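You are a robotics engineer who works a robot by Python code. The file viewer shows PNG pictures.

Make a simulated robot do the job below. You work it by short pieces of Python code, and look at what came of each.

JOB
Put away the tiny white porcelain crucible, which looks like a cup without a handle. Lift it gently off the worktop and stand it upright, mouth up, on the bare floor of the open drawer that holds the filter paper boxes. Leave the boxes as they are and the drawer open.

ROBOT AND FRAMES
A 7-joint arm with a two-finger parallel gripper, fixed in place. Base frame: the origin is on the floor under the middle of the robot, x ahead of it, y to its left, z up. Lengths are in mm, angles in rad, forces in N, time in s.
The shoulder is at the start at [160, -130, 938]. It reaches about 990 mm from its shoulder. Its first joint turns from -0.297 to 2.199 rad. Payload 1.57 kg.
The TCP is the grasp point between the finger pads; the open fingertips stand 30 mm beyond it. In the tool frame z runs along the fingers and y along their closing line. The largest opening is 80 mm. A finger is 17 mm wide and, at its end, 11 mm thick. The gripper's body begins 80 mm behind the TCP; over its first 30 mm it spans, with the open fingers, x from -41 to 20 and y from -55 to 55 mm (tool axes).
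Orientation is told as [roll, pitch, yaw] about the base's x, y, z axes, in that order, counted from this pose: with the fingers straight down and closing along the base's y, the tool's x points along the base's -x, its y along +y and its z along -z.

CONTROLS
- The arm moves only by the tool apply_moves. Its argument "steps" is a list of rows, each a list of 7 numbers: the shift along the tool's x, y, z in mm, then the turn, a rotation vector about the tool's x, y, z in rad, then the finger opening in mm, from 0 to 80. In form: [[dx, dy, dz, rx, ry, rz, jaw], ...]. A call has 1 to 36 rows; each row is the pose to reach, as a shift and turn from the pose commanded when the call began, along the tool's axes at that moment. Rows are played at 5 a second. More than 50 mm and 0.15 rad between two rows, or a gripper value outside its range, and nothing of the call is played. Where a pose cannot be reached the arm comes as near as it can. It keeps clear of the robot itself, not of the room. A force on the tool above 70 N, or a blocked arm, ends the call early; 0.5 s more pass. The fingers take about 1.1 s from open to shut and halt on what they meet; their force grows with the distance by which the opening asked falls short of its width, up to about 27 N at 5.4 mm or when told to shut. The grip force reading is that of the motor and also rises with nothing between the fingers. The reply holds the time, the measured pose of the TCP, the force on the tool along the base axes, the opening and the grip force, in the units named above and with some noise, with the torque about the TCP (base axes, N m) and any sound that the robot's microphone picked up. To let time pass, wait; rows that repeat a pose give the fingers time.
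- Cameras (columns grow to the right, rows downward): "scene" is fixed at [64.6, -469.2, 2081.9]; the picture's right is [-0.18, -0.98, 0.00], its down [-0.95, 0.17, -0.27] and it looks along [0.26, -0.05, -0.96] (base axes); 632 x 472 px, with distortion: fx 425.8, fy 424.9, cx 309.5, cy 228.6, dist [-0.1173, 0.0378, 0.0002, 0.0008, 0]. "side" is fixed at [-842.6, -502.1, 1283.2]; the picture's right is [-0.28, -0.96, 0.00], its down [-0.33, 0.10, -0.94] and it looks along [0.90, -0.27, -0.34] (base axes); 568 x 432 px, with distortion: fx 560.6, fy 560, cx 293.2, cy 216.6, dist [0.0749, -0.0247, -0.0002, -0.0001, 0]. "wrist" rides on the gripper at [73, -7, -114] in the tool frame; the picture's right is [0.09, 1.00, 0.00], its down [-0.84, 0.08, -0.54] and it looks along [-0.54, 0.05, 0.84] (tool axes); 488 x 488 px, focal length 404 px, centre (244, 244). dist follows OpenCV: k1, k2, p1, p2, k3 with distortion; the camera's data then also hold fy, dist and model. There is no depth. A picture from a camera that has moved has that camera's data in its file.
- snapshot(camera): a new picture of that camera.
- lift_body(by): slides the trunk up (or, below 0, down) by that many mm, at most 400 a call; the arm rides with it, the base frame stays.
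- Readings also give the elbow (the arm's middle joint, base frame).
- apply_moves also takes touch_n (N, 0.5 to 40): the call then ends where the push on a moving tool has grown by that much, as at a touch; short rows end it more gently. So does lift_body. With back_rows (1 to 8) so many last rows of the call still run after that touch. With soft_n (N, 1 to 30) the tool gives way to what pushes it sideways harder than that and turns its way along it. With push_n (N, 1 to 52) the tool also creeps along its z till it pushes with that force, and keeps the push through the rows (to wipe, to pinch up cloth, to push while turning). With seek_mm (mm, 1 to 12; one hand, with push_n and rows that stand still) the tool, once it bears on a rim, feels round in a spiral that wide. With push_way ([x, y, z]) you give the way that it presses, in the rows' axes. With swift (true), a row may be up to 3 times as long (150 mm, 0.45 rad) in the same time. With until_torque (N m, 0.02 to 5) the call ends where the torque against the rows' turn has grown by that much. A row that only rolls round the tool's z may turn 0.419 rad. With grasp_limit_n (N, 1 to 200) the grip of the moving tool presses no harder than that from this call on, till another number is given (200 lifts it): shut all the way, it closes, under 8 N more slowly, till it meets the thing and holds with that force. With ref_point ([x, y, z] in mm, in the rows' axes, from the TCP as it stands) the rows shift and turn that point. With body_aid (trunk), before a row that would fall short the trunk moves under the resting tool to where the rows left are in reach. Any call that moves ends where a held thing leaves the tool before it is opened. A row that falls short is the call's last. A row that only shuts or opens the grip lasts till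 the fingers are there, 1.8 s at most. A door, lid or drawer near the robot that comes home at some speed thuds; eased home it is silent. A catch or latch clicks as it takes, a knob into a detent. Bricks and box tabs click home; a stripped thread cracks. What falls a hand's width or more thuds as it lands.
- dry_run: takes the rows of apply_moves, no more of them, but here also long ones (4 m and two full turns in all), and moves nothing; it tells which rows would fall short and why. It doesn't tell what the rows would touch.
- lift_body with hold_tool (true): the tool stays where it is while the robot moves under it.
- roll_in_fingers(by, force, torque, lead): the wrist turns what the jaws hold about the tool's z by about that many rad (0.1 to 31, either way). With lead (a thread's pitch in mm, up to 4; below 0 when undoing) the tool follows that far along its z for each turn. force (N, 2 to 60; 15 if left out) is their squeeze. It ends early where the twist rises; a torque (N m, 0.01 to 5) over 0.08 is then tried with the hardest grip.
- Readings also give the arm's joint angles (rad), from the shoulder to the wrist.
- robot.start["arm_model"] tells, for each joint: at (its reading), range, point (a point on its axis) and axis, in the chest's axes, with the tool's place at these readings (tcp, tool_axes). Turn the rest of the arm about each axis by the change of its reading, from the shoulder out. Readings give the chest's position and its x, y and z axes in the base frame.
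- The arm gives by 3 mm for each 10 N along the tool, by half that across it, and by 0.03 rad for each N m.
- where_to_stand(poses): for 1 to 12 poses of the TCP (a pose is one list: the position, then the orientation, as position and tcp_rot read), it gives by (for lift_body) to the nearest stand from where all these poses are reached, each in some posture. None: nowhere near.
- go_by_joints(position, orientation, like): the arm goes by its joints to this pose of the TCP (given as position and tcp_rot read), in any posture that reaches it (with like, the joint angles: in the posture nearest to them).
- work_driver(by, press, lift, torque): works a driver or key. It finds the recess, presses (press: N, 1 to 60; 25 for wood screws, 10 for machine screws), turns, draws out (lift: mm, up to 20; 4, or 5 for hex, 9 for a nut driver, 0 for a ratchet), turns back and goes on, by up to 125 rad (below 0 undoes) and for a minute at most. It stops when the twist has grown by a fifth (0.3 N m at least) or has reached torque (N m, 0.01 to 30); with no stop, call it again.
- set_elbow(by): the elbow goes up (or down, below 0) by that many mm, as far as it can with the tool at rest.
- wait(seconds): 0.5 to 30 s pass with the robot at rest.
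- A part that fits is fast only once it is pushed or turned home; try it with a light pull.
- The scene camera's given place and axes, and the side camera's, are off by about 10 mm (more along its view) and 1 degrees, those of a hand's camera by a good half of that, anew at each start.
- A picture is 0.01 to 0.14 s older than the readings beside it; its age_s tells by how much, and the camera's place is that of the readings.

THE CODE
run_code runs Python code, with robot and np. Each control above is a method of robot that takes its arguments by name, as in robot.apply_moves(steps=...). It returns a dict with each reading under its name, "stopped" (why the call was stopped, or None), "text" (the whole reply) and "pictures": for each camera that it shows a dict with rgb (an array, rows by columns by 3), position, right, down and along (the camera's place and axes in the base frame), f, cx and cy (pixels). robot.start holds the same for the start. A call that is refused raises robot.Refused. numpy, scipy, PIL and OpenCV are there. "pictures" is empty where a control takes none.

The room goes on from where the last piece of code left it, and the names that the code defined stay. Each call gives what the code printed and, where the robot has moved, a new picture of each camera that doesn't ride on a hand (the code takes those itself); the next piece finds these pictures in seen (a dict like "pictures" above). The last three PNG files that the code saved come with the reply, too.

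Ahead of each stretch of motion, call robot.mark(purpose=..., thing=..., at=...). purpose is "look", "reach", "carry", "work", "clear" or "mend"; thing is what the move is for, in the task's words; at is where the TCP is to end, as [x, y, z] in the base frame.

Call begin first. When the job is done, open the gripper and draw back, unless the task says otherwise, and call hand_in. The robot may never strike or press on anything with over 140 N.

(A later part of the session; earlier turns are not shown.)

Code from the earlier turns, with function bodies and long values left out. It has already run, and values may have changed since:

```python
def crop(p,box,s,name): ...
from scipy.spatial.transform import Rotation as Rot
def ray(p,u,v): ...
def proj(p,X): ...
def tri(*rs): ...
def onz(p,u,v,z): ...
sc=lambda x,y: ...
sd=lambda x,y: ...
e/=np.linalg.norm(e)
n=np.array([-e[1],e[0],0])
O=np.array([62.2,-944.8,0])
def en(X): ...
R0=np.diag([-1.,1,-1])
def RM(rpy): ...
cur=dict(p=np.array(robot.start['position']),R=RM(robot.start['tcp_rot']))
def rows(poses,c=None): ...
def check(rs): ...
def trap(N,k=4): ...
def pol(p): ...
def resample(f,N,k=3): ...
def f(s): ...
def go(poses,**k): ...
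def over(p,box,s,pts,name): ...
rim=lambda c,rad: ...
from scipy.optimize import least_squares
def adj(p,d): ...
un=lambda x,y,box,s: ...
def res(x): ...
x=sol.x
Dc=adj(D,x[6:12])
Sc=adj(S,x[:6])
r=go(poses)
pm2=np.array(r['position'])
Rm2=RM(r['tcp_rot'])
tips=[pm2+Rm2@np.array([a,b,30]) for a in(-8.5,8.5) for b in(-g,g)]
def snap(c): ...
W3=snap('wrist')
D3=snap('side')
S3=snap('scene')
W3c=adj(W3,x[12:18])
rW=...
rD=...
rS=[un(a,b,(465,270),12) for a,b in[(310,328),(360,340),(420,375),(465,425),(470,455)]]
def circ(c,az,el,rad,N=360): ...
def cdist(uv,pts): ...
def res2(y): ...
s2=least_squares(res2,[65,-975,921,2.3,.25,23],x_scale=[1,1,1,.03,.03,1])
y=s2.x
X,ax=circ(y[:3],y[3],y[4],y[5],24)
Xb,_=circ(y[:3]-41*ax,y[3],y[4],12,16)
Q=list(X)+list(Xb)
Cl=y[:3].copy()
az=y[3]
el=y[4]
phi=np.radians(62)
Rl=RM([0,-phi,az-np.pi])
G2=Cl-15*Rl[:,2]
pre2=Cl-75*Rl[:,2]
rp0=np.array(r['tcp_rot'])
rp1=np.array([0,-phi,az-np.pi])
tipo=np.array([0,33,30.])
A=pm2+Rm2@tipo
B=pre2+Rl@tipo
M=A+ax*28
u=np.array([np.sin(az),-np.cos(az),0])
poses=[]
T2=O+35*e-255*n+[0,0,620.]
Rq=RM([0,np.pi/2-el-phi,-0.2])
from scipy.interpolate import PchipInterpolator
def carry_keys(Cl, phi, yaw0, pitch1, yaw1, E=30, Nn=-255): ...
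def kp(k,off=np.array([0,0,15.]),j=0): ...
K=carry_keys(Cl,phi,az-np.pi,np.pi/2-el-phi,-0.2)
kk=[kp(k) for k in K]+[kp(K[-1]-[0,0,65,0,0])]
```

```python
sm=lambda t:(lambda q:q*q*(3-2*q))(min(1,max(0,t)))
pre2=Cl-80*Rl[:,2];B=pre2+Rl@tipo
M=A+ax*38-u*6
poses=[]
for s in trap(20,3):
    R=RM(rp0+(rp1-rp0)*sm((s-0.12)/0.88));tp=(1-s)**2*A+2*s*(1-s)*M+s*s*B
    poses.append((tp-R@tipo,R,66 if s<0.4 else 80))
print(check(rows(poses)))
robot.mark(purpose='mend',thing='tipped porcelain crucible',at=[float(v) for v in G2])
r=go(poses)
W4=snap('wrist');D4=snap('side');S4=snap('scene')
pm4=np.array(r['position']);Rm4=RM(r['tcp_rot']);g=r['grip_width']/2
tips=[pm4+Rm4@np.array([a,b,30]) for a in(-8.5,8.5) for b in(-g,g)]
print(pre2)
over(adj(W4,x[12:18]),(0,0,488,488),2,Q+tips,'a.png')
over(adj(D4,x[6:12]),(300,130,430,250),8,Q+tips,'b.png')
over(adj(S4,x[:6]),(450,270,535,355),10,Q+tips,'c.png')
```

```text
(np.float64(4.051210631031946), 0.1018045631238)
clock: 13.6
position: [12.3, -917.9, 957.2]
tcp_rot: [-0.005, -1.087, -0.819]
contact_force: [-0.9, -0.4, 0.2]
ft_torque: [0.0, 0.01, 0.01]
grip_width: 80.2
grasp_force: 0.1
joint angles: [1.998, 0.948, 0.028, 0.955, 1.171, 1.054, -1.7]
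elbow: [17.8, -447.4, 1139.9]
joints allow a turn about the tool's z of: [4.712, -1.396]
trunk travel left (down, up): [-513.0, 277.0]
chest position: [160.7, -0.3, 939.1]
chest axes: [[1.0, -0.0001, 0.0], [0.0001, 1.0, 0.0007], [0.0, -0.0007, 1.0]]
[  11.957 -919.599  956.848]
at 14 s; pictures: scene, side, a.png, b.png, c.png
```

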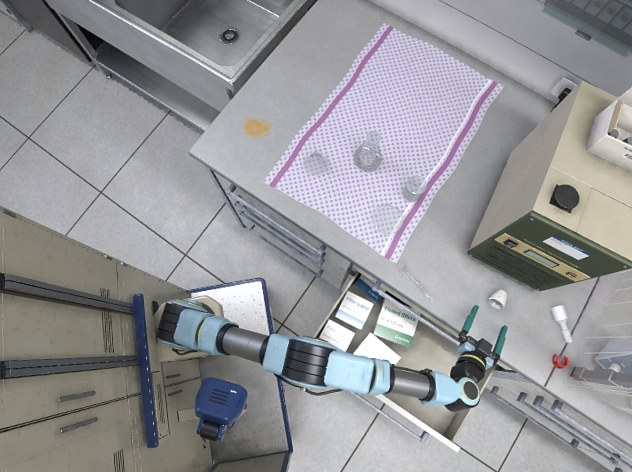

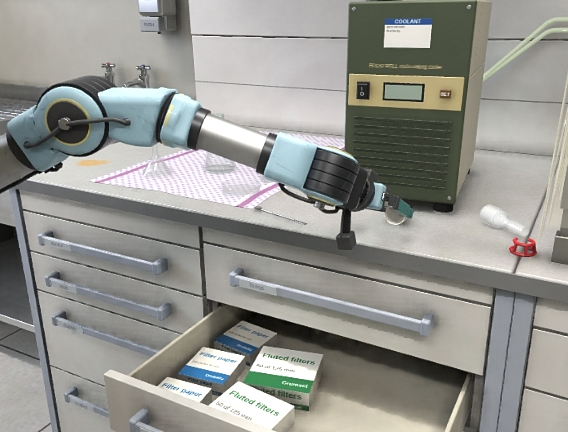

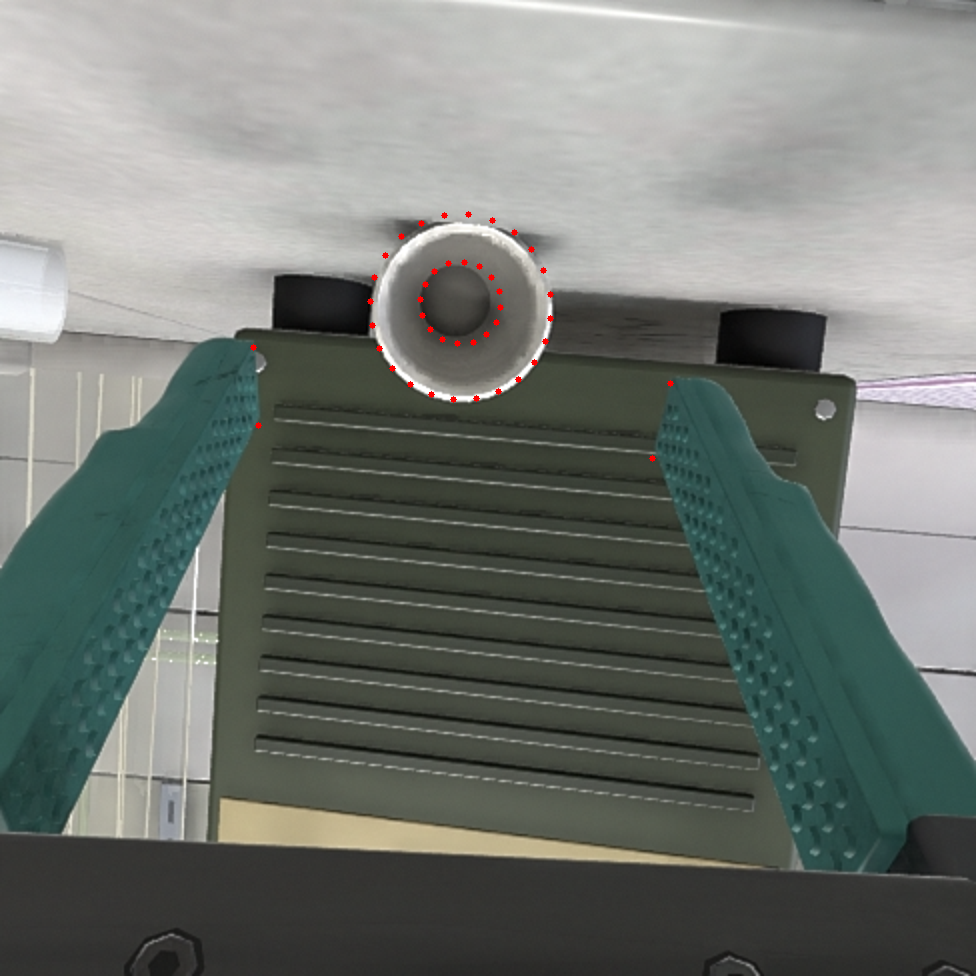

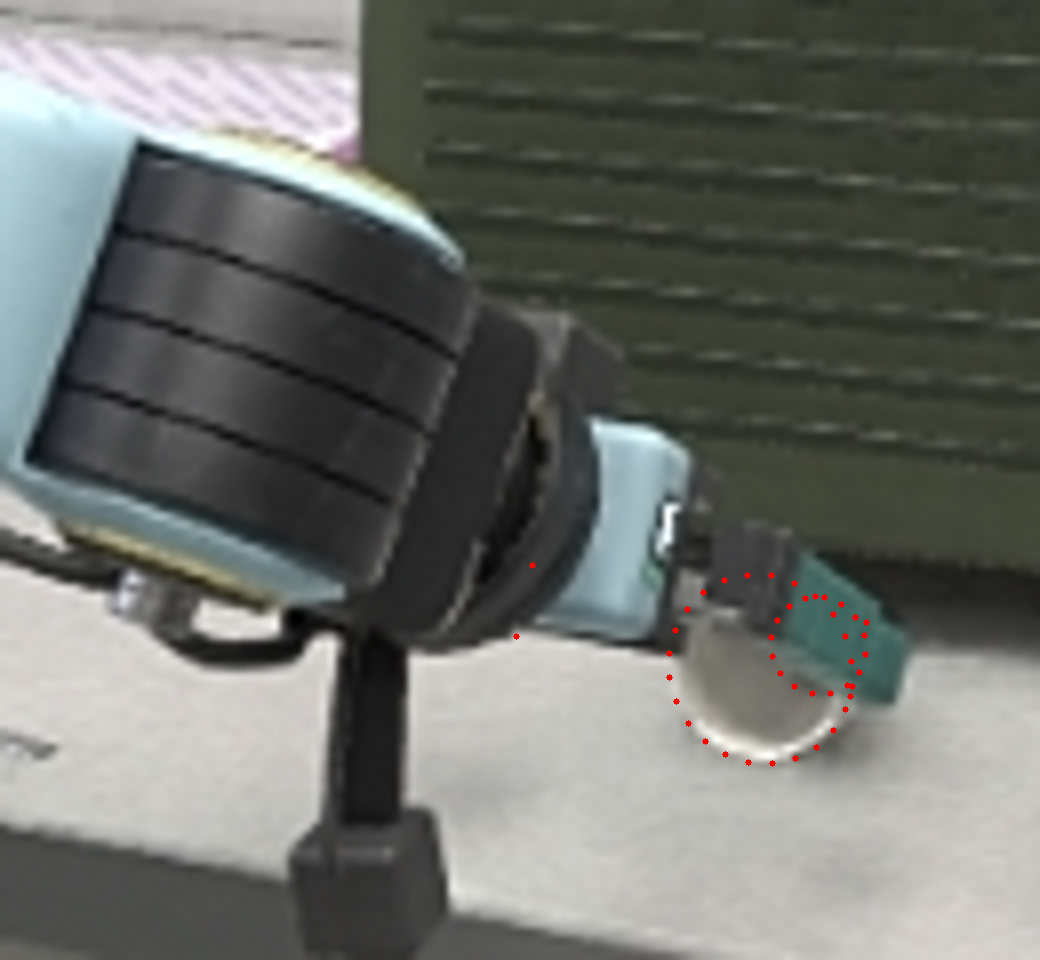

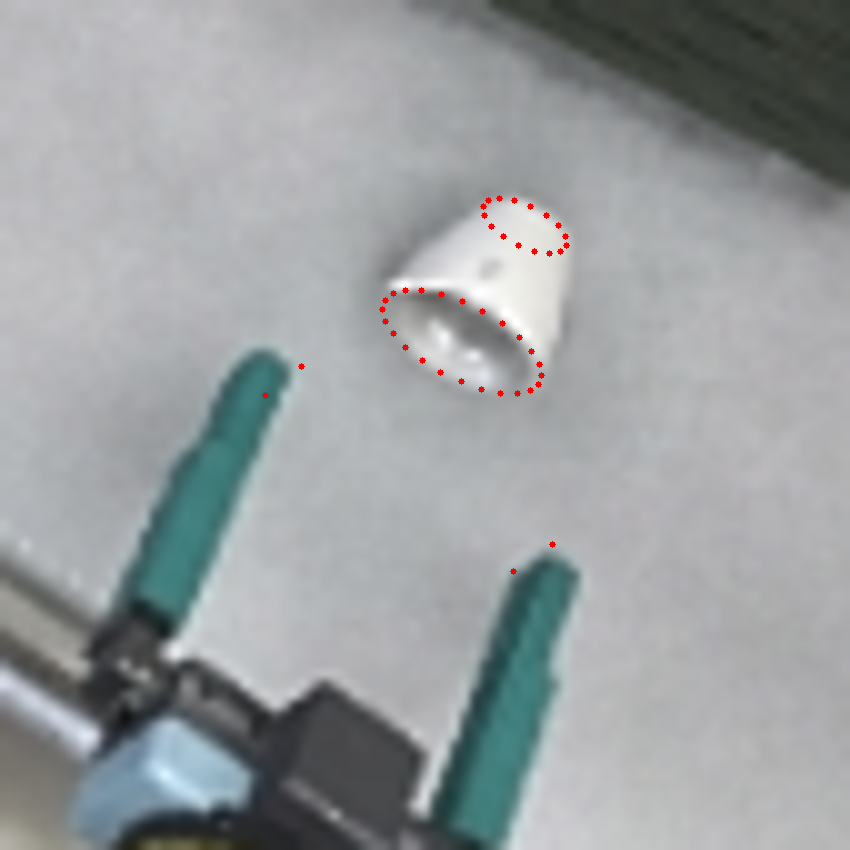

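```python
W4c=adj(W4,x[12:18])
print('edge',en(onz(W4c,300,7,898)))
Cl=np.array([60.0,-971.5,920.6])
G2=Cl+[0,0,1.5]-12*Rl[:,2]
print('cam at grasp',en(G2+Rl@np.array([73,-7,-114])))
cur['p']=pm4*.7+pre2*.3;cur['R']=Rm4
p0=cur['p'].copy()
poses=[(p0+(G2-p0)*s,Rm4,80) for s in trap(14,2)]
r=go(poses,touch_n=6)
print(G2)
def look(Qs,dbox=(330,150,450,270),sbox=(455,265,540,350)):
    global Wn,Dn,Sn,pn,Rn
    Wn=adj(snap('wrist'),x[12:18]);Dn=adj(snap('side'),x[6:12]);Sn=adj(snap('scene'),x[:6])
    pn=np.array(r['position']);Rn=RM(r['tcp_rot']);g=r['grip_width']/2
    tips=[pn+Rn@np.array([a,b,30]) for a in(-8.5,8.5) for b in(-g,g)]
    over(Wn,(0,0,488,488),2,Qs+tips,'a.png');over(Dn,dbox,900//(dbox[2]-dbox[0]),Qs+tips,'b.png');over(Sn,sbox,900//(sbox[2]-sbox[0]),Qs+tips,'c.png')
look(Q)
```

```text
edge [  2. -91. 898.]
cam at grasp [  20. -129.  917.]
clock: 16.9
position: [52.1, -963.4, 927.6]
tcp_rot: [-0.005, -1.087, -0.821]
contact_force: [0.5, 0.5, 1.0]
ft_torque: [-0.01, -0.02, -0.04]
grip_width: 80.2
grasp_force: 0.0
joint angles: [1.92, 1.073, 0.026, 0.784, 1.15, 1.004, -1.62]
elbow: [31.5, -479.1, 1093.3]
joints allow a turn about the tool's z of: [4.538, -1.396]
trunk travel left (down, up): [-513.0, 277.0]
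chest position: [160.7, -0.3, 939.1]
chest axes: [[1.0, 0.0, 0.0], [0.0, 1.0, 0.0007], [0.0, -0.0007, 1.0]]
[  52.804 -963.724  927.734]
at 17 s; pictures: scene, side, a.png, b.png, c.png
```

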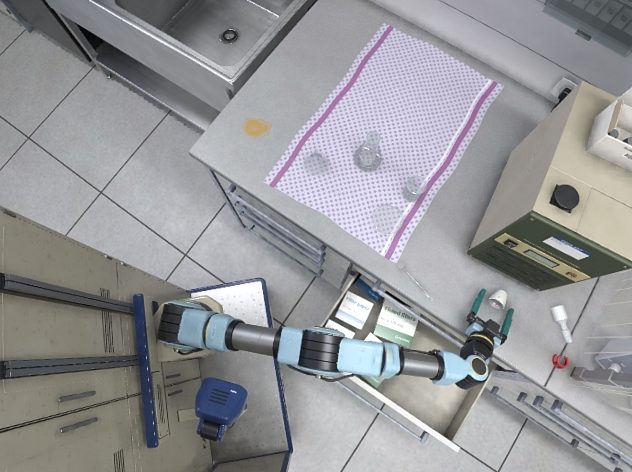

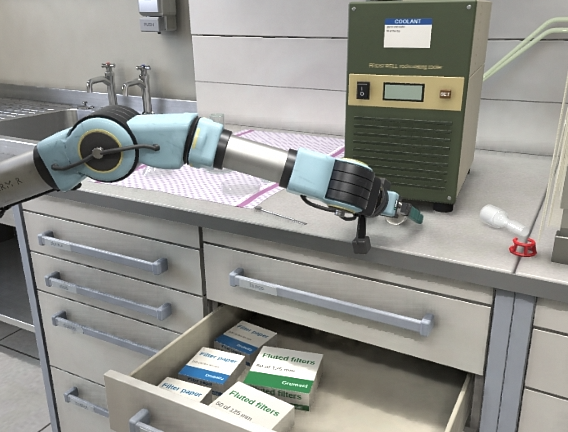

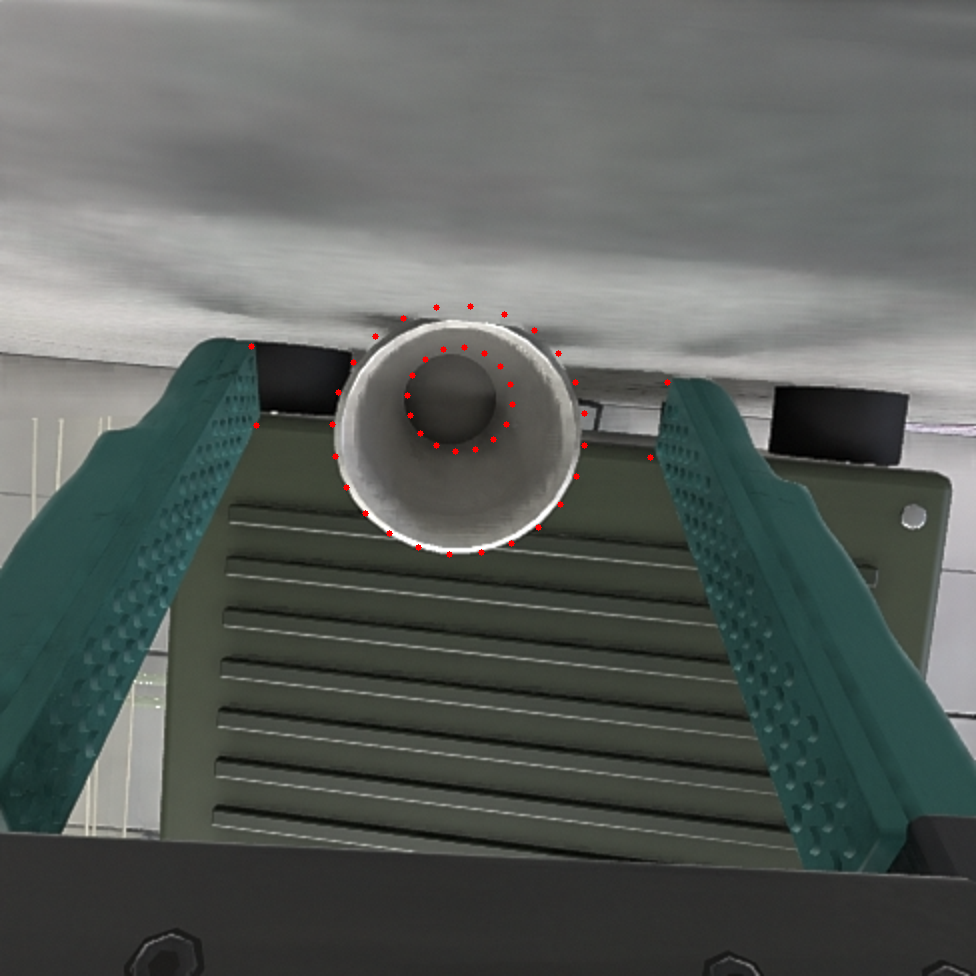

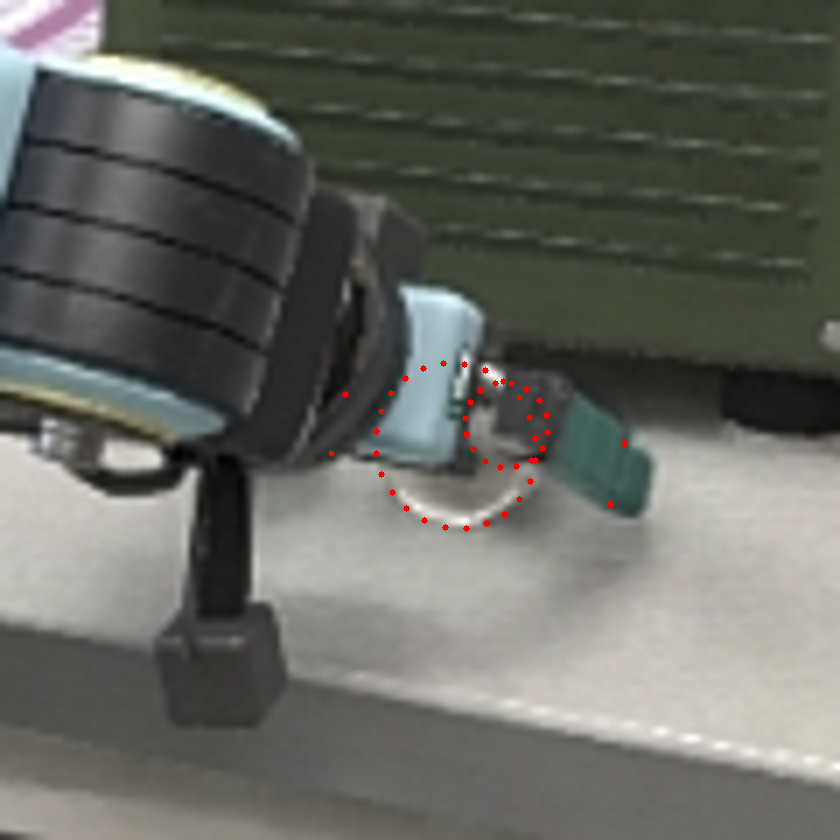

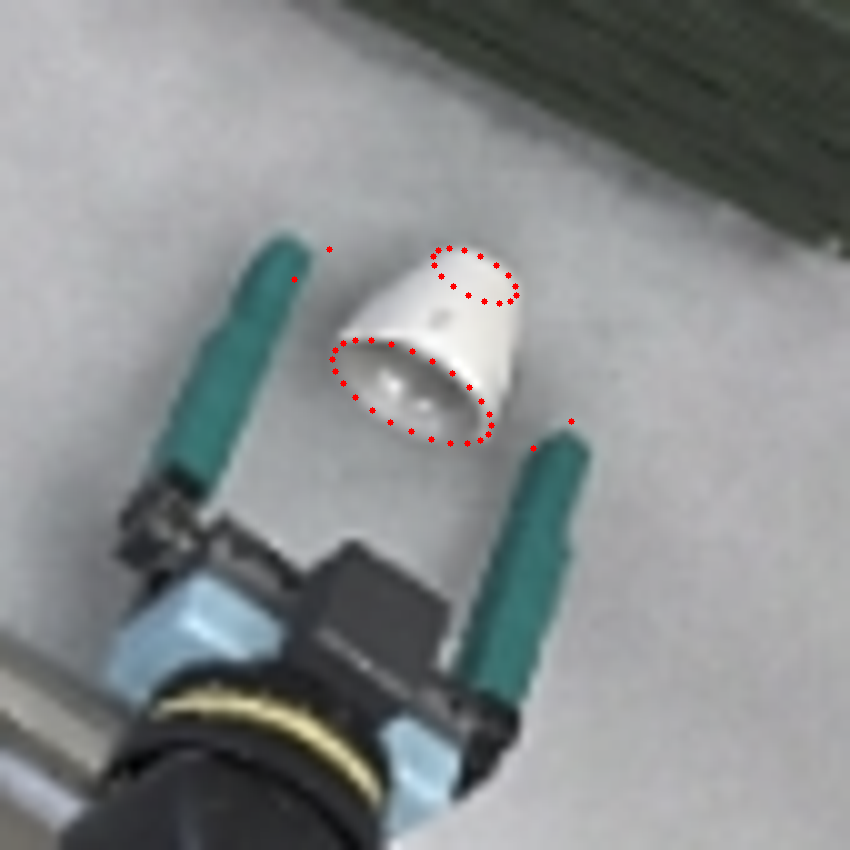

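```python
W5=Wn
r=robot.apply_moves(steps=[[0,0,0,0,0,0,0]],grasp_limit_n=7);print(r['text'])
look(Q)
```

```text
clock: 20.3
position: [52.5, -963.5, 927.8]
tcp_rot: [-0.006, -1.086, -0.821]
contact_force: [-0.3, -0.6, -0.3]
mean force: [-0.04, 0.01, 0.21]
ft_torque: [0.0, -0.01, 0.02]
grip_width: 41.8
grasp_force: 6.5
joint angles: [1.92, 1.073, 0.026, 0.784, 1.147, 1.004, -1.616]
elbow: [31.6, -482.9, 1098.1]
joints allow a turn about the tool's z of: [4.538, -1.396]
trunk travel left (down, up): [-513.0, 277.0]
chest position: [160.7, -0.3, 939.2]
chest axes: [[1.0, 0.0, 0.0], [0.0, 1.0, 0.0007], [0.0, -0.0007, 1.0]]
at 20 s; pictures: scene, side, a.png, b.png, c.png
```

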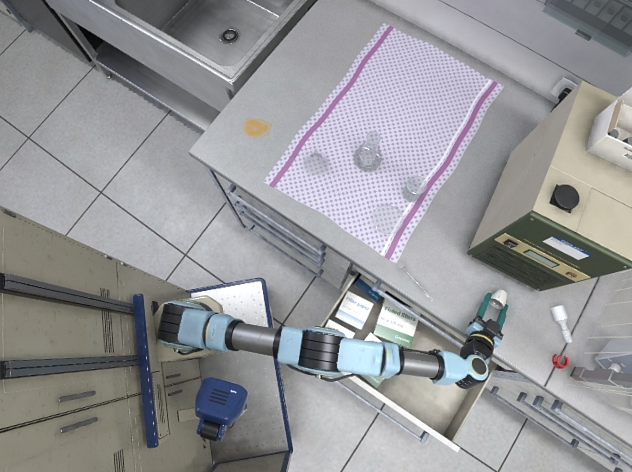

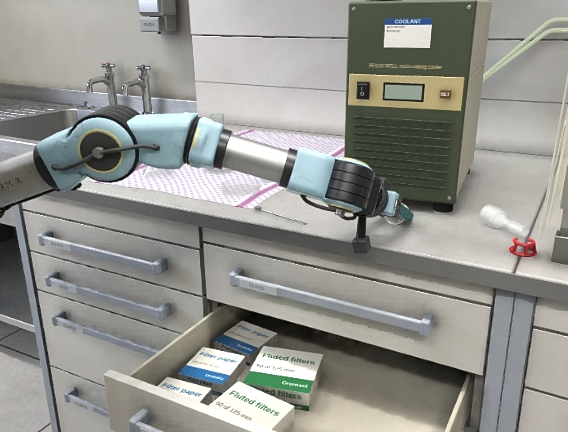

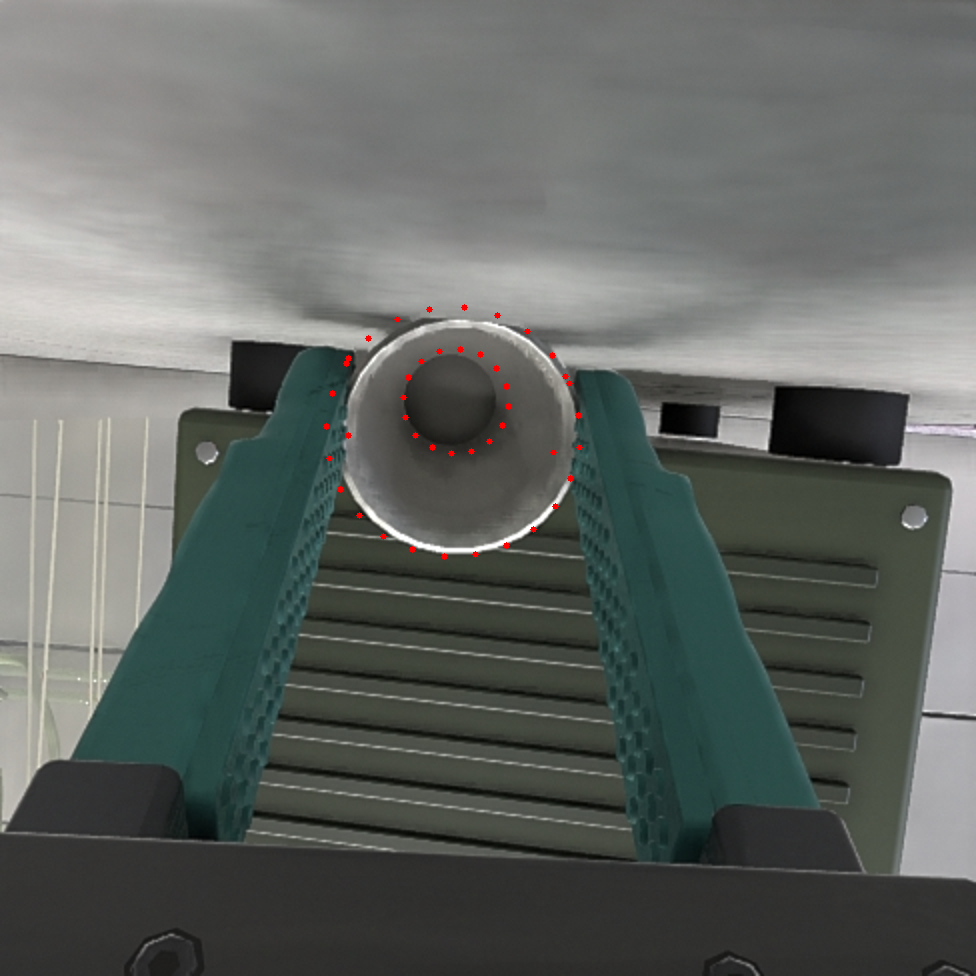

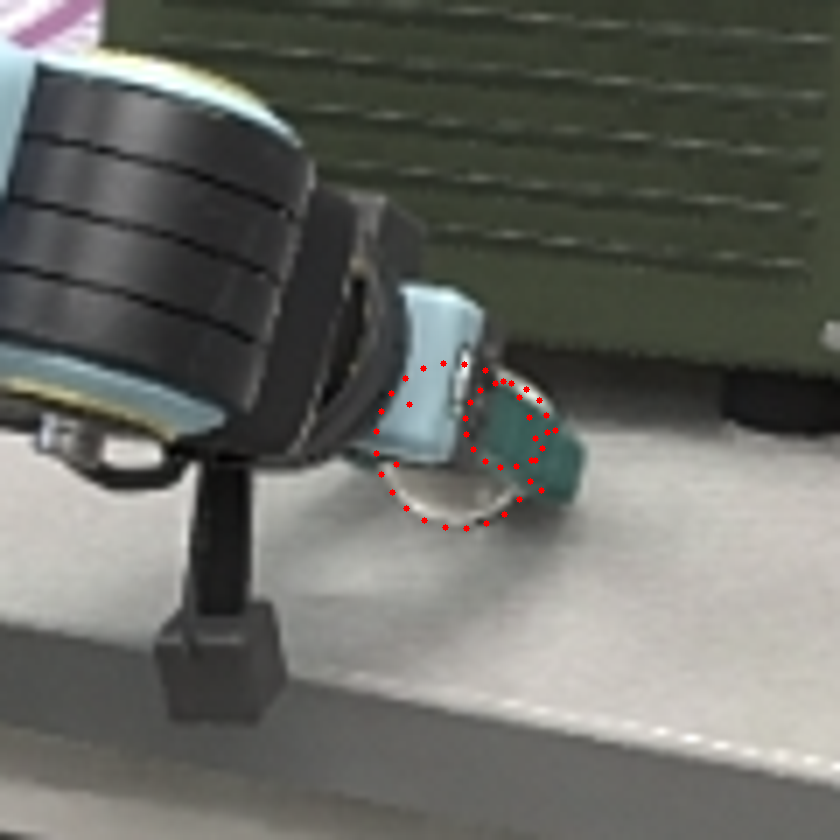

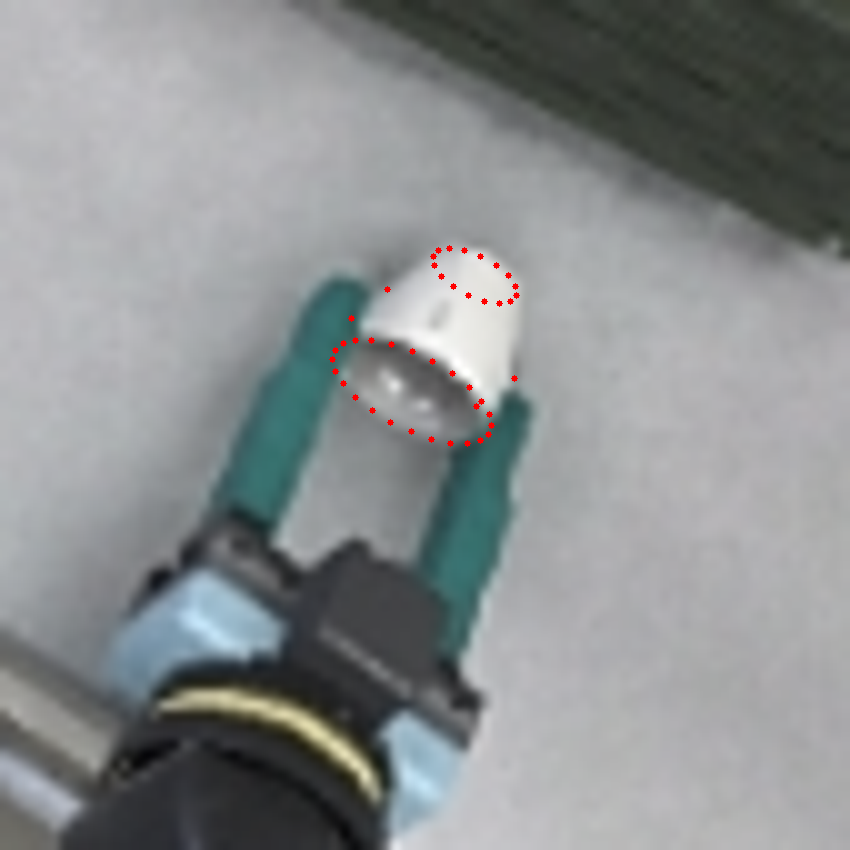

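```python
W6=Wn
cur['p']=(cur['p']+pn)/2
p0=cur['p'].copy()
robot.mark(purpose='carry',thing='porcelain crucible',at=[-139.,-790.,615.])
poses=[(p0+np.array([0,0,30*s])-n*10*s*s,cur['R'],0) for s in trap(5,2)]
r=go(poses)
look([])
crop(Wn,(150,140,310,300),6,'b.png')
```

```text
clock: 21.5
position: [44.0, -957.0, 956.2]
tcp_rot: [-0.005, -1.084, -0.822]
contact_force: [1.2, -0.3, -0.8]
ft_torque: [0.01, 0.01, 0.02]
grip_width: 41.8
grasp_force: 6.7
joint angles: [1.93, 1.037, 0.019, 0.771, 1.127, 1.037, -1.573]
elbow: [30.7, -471.8, 1109.9]
joints allow a turn about the tool's z of: [4.538, -1.396]
trunk travel left (down, up): [-513.0, 277.0]
chest position: [160.7, -0.3, 939.1]
chest axes: [[1.0, 0.0, 0.0], [0.0, 1.0, 0.0007], [0.0, -0.0007, 1.0]]
at 22 s; pictures: scene, side, a.png, c.png, b.png
```

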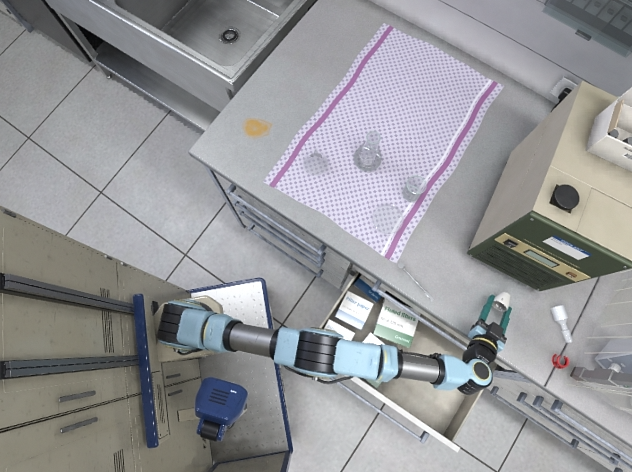

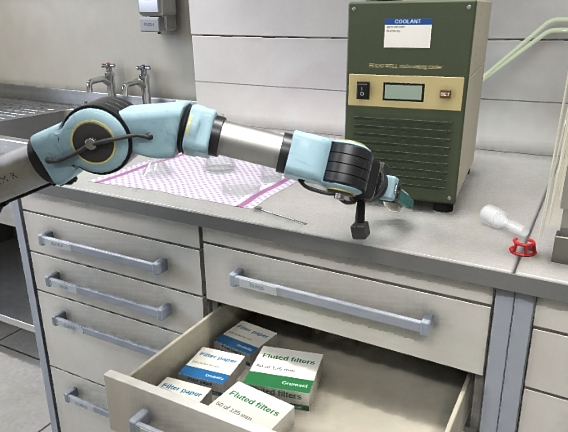

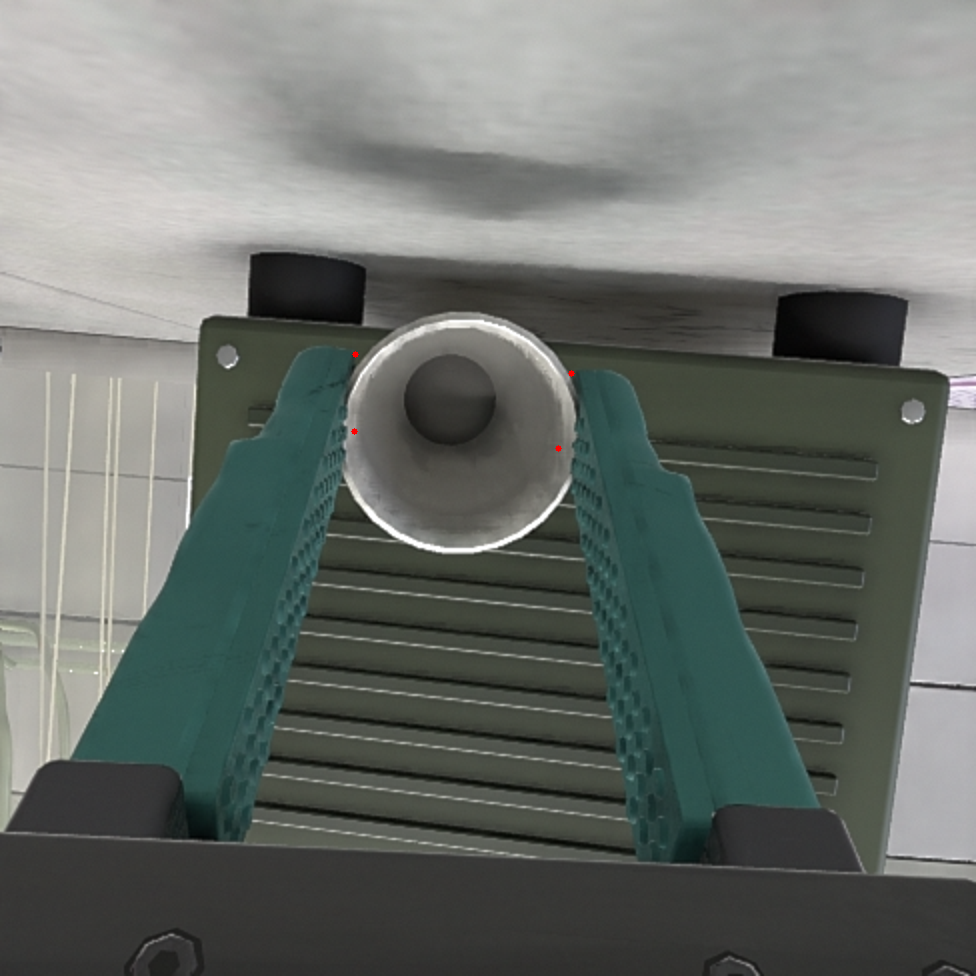

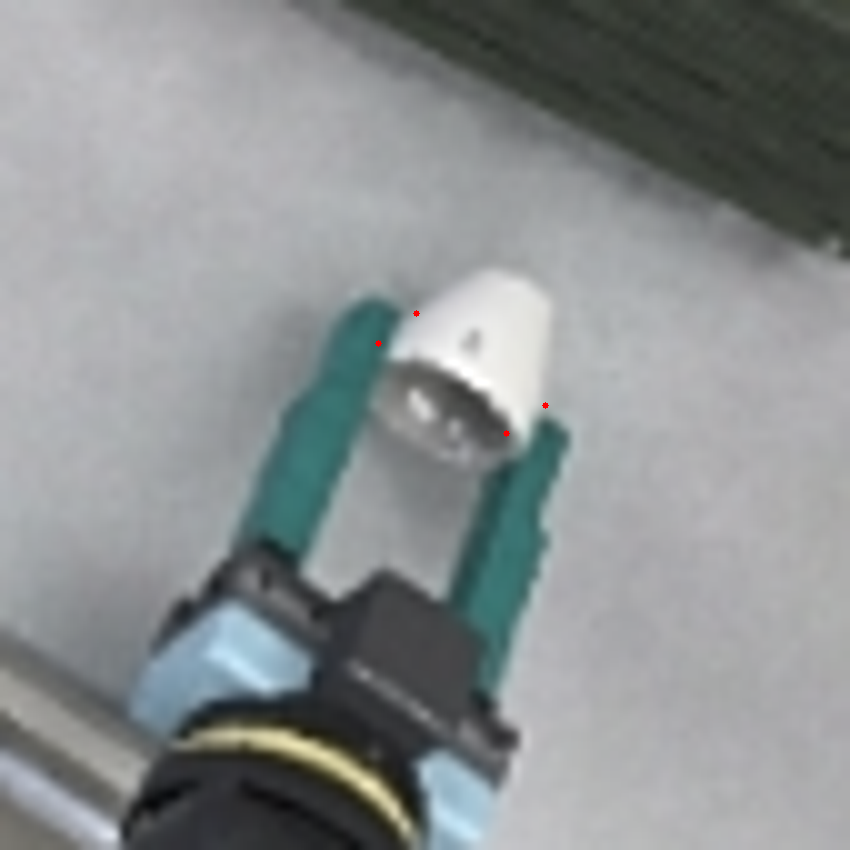

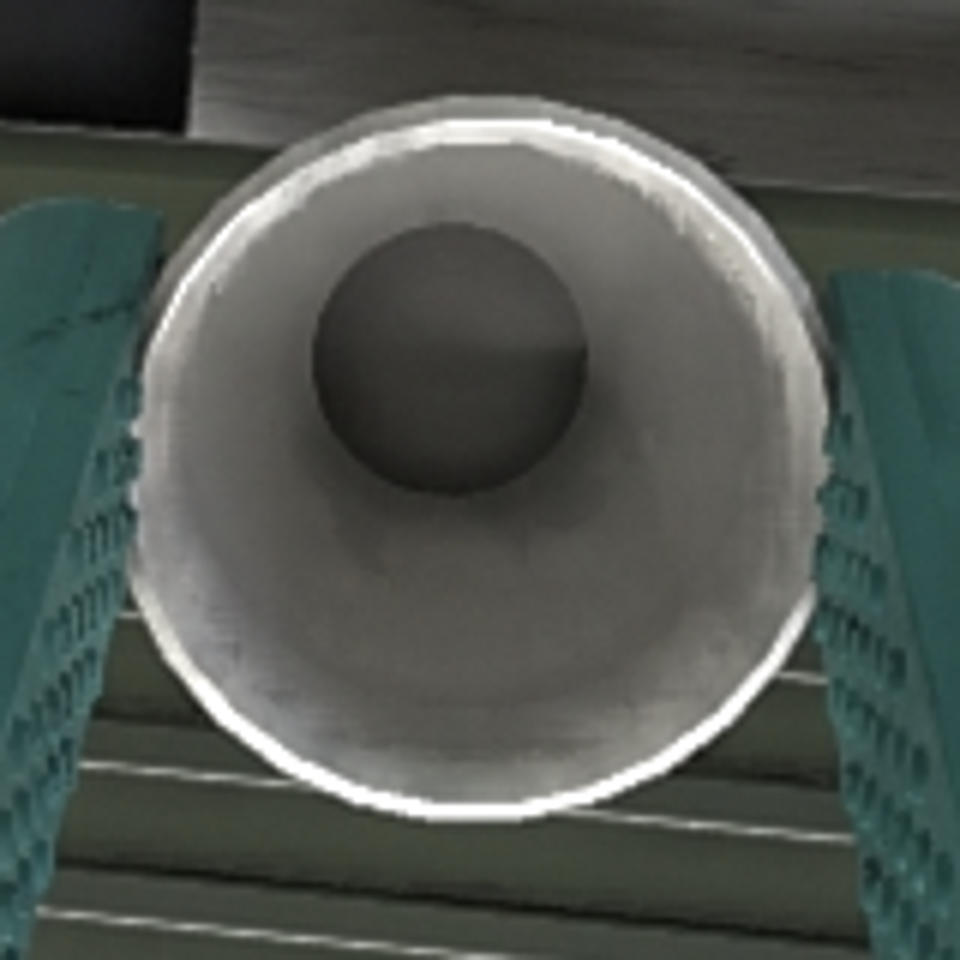

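```python
W7=Wn
o,d1=ray(W7,*un(477,459,(150,140),6));_,d2=ray(W7,*un(450,358,(150,140),6))
dist=22.6*403.9/(727/12)/(d1@W7['along'])
rc=o+d1*dist
from scipy.optimize import brentq
t=brentq(lambda t:np.linalg.norm(o+d2*t-rc)-38,dist+5,dist+60);bc=o+d2*t
a_w=(rc-bc)/38;a_t=Rn.T@a_w;off=Rn.T@(rc-pn)
print('axis world',a_w,'tool',a_t,'rim centre in tool',off)
# drawer geometry with corrected cameras
for k,(a,z) in {'front R top':((676,880),680),'front inner':((400,677),680),'sideR front top':((645,845),662),'sideR back top':((818,548),662),'flut2 BR':((350,632),616)}.items():
    print(k,en(onz(Sc,*sc(*a),z)))
for z in(550,560,570,580): print(z,en(onz(Dc,*sd(657,722),z)))
def upright(yaw1):
    s=least_squares(lambda q:(RM([q[0],q[1],yaw1])@a_t)[:2],[0,.3]);return s.x
print(upright(-0.2))
```

```text
axis world [-0.625  0.761  0.176] tool [ 0.304  0.056 -0.951] rim centre in tool [-0.22   0.165 18.078]
front R top [ 217. -371.  680.]
front inner [ -45. -357.  680.]
sideR front top [ 190. -362.  662.]
sideR back top [195. -88. 662.]
flut2 BR [ -85. -350.  616.]
550 [ -77. -151.  550.]
560 [ -72. -162.  560.]
570 [ -66. -173.  570.]
580 [ -61. -184.  580.]
[0.059 0.309]
at 22 s; pictures: none, as the robot has not moved
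```

```python
from scipy.interpolate import CubicSpline
yaw1=-0.2;ro1,pi1=0.055,0.312
rp=Rot.from_matrix(cur['R']@R0).as_euler('xyz');off=np.array([0,0,16.])
cur['p']=(cur['p']+pn)/2
c0=cur['p']+cur['R']@off;ce,cn=(c0-O)@e,(c0-O)@n
rpE=np.array([ro1,pi1,yaw1]);E_,N_=45,-255
KK=np.array([[ce,cn,c0[2],0,0],[ce,cn-90,c0[2]+18,.08,0],[20,-195,935,.45,.25],[25,-255,850,.85,.7],[38,-259,760,1,1],[E_,N_,670,1,1]])
tk=[0,.17,.42,.68,.86,1]
sp=PchipInterpolator(tk,KK)
poses=[]
for s in trap(28,4):
    k=sp(s);R=RM(rp+(rpE-rp)*np.array([k[3],k[3],k[4]]));poses.append((O+k[0]*e+k[1]*n+[0,0,k[2]]-R@off,R,0))
for p,R,_ in poses[1::2]:
    w=p-225*R[:,2];print('bottom',en(p+R@(off-41*a_t)),'wrist',en(w),np.linalg.norm(w-[160,-130,940]).round(),'cam',en(p+R@np.array([73,-7,-114])))
print(check(rows(poses)))
dr=robot.dry_run(steps=rows(poses+[(poses[-1][0]-[0,0,70],poses[-1][1],0)]))['text'];print(dr)
if dr.startswith('every row') and check(rows(poses))[1]<.15:
    robot.mark(purpose='carry',thing='porcelain crucible',at=[float(v) for v in poses[-1][0]-[0,0,54]])
    r=go(poses);print(cur['p'])
    look([],dbox=(230,252,460,432),sbox=(360,310,510,460))
```

```text
bottom [ 26.  36. 947.] wrist [  10. -216. 1067.] 731.0 cam [  21. -153.  951.]
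bottom [ 26.   4. 954.] wrist [  10. -244. 1082.] 724.0 cam [  21. -185.  964.]
bottom [ 26. -39. 956.] wrist [  12. -278. 1102.] 718.0 cam [  21. -227.  980.]
bottom [ 24. -83. 947.] wrist [  18. -302. 1122.] 722.0 cam [  25. -267.  994.]
bottom [  21. -128.  928.] wrist [  29. -309. 1141.] 735.0 cam [  34. -298. 1009.]
bottom [  18. -165.  906.] wrist [  36. -301. 1151.] 747.0 cam [  42. -316. 1019.]
bottom [  18. -197.  881.] wrist [  39. -283. 1147.] 754.0 cam [  50. -322. 1020.]
bottom [  19. -227.  850.] wrist [  36. -258. 1128.] 753.0 cam [  56. -319. 1011.]
bottom [  22. -245.  815.] wrist [  28. -232. 1095.] 747.0 cam [  59. -308.  990.]
bottom [  28. -254.  778.] wrist [  17. -207. 1054.] 739.0 cam [  61. -290.  961.]
bottom [  36. -259.  734.] wrist [   9. -191. 1005.] 732.0 cam [  65. -277.  920.]
bottom [  41. -258.  685.] wrist [  12. -189.  955.] 734.0 cam [  69. -276.  872.]
bottom [  44. -256.  646.] wrist [  15. -187.  916.] 737.0 cam [  72. -274.  833.]
bottom [  45. -255.  629.] wrist [  16. -186.  899.] 739.0 cam [  73. -272.  816.]
(np.float64(25.504272876045988), 0.10936628227974453)
every row is in reach
clock: 27.5
position: [-145.1, -797.7, 685.4]
tcp_rot: [0.06, 0.31, -0.201]
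contact_force: [-0.1, -0.7, 0.0]
ft_torque: [0.03, 0.01, 0.03]
grip_width: 41.8
grasp_force: 7.1
joint angles: [1.738, 1.312, -0.501, 0.749, 0.183, 1.148, -1.752]
elbow: [77.1, -519.8, 1007.0]
joints allow a turn about the tool's z of: [5.061, -1.396]
trunk travel left (down, up): [-513.0, 277.0]
chest position: [159.6, -0.6, 937.3]
chest axes: [[1.0, 0.0, 0.0], [0.0, 1.0, 0.0008], [0.0, -0.0008, 1.0]]
[-147.585 -801.462  685.205]
at 27 s; pictures: scene, side, a.png, b.png, c.png
```

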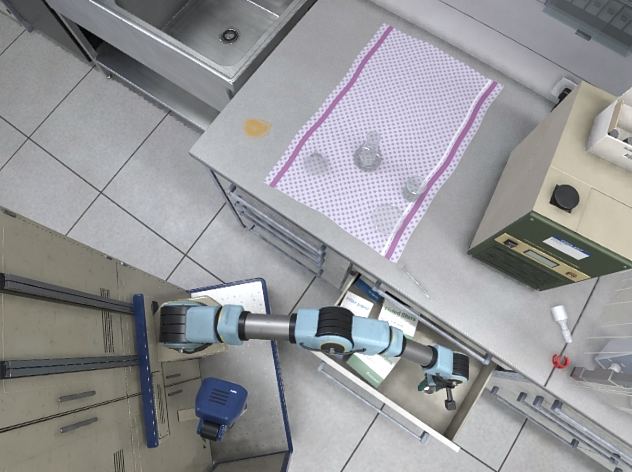

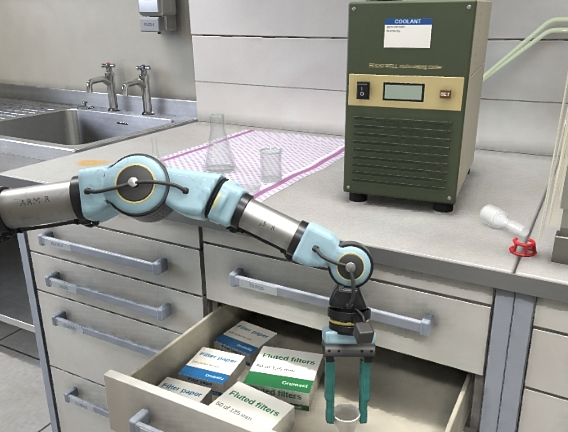

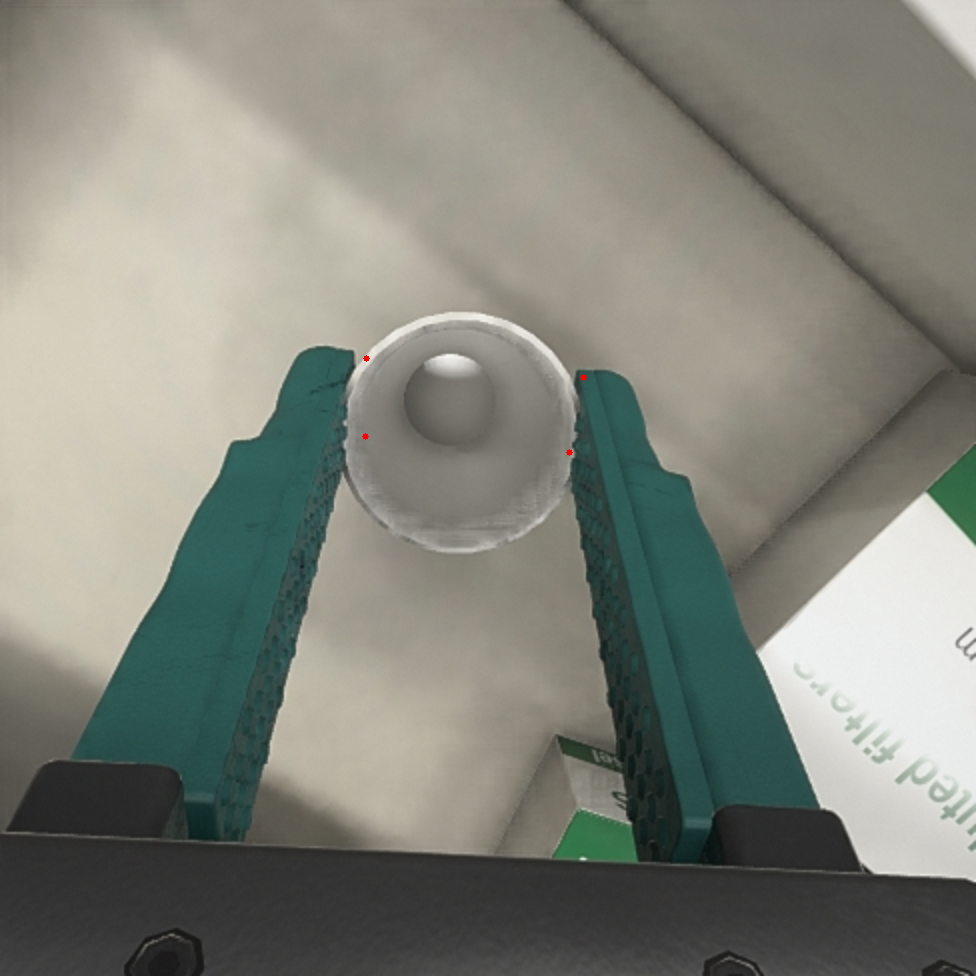

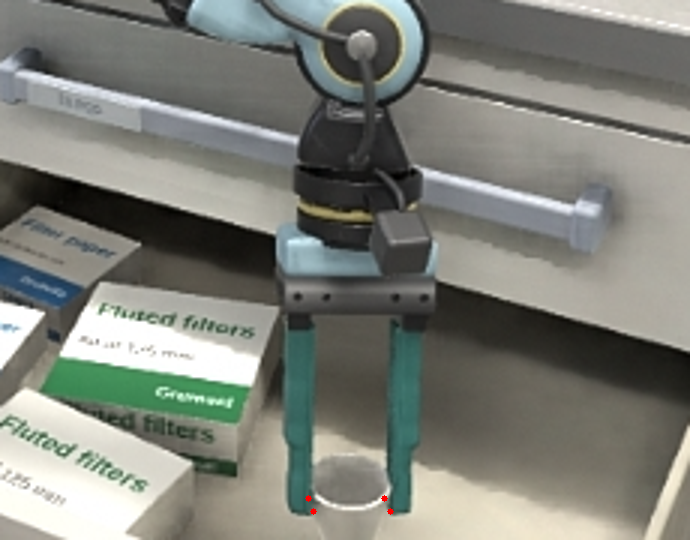

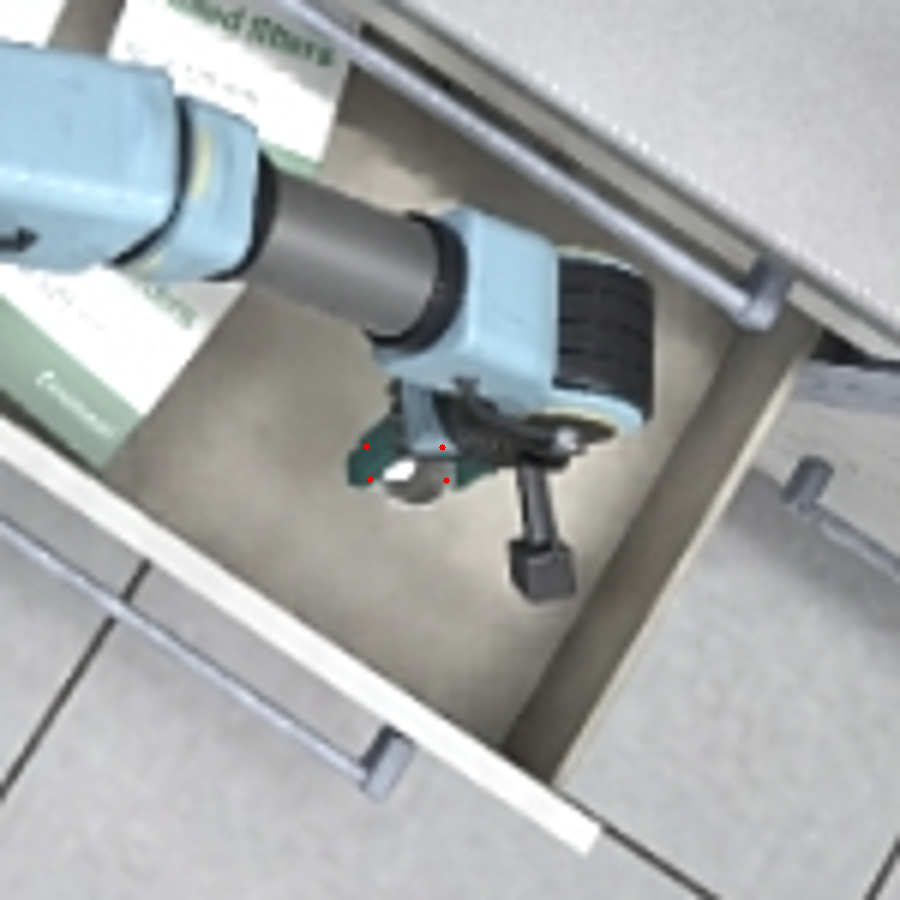

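```python
W8=Wn
print(tri(ray(W8,*un(557,735,(0,0),2)),ray(Dc,*sd(657,722))))
print(tri(ray(W8,*un(577,810,(0,0),2)),ray(Dc,*sd(661,668)),ray(Sc,*sc(479,469))))
for z in(565,575,585):print(z,en(onz(W8,*un(565,0,(0,0),2),z)),en(onz(W8,*un(955,368,(0,0),2),z)))
print('bottom',pn+Rn@(np.array([0,0,16])-41*a_t),Rn@a_t)
print(W8['position'],pn+Rn@np.array([73,-3.5,-114]))
```

```text
(array([ -20.672, -775.78 ,  573.706]), [0.7, 0.7])
(array([ -22.365, -776.38 ,  614.882]), [1.0, 1.0, 1.8])
565 [  74. -358.  565.] [ -94. -354.  565.]
575 [  74. -355.  575.] [ -87. -351.  575.]
585 [  73. -352.  585.] [ -81. -348.  585.]
bottom [-149.726 -795.719  629.19 ] [ 0.001 -0.002  1.   ]
[-182.27  -801.547  815.055] [-181.331 -800.86   815.84 ]
at 27 s; pictures: none, as the robot has not moved
```

```python
p0=cur['p'].copy()
dz=np.cumsum([4,5,5,5,5,5,5,5,4,3,2,1.5]+[1]*13)
print(dz)
r=go([(p0-[0,0,d],cur['R'],0) for d in dz],touch_n=2)
look([],dbox=(230,252,460,432),sbox=(360,310,510,460))
print('bottom',pn+Rn@(np.array([0,0,16])-41*a_t),Rn@a_t)
```

```text
[ 4.   9.  14.  19.  24.  29.  34.  39.  43.  46.  48.  49.5 50.5 51.5
 52.5 53.5 54.5 55.5 56.5 57.5 58.5 59.5 60.5 61.5 62.5]
clock: 31.6
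position: [-145.5, -799.1, 631.0]
tcp_rot: [0.057, 0.31, -0.2]
contact_force: [0.6, -0.4, 0.8]
ft_torque: [-0.02, -0.03, -0.03]
grip_width: 41.8
grasp_force: 7.6
joint angles: [1.754, 1.407, -0.485, 0.693, 0.185, 1.107, -1.724]
elbow: [69.0, -520.9, 969.8]
joints allow a turn about the tool's z of: [4.887, -1.396]
trunk travel left (down, up): [-513.0, 277.0]
chest position: [159.6, -0.6, 937.3]
chest axes: [[1.0, 0.0, 0.0], [0.0, 1.0, 0.0007], [0.0, -0.0007, 1.0]]
stopped in row 18: the force on the tool changed by as much as was asked; the commanded pose now lies on the row's line, as far along as the tool got
bottom [-150.162 -797.286  574.787] [0.002 0.001 1.   ]
at 32 s; pictures: scene, side, a.png, b.png, c.png
```

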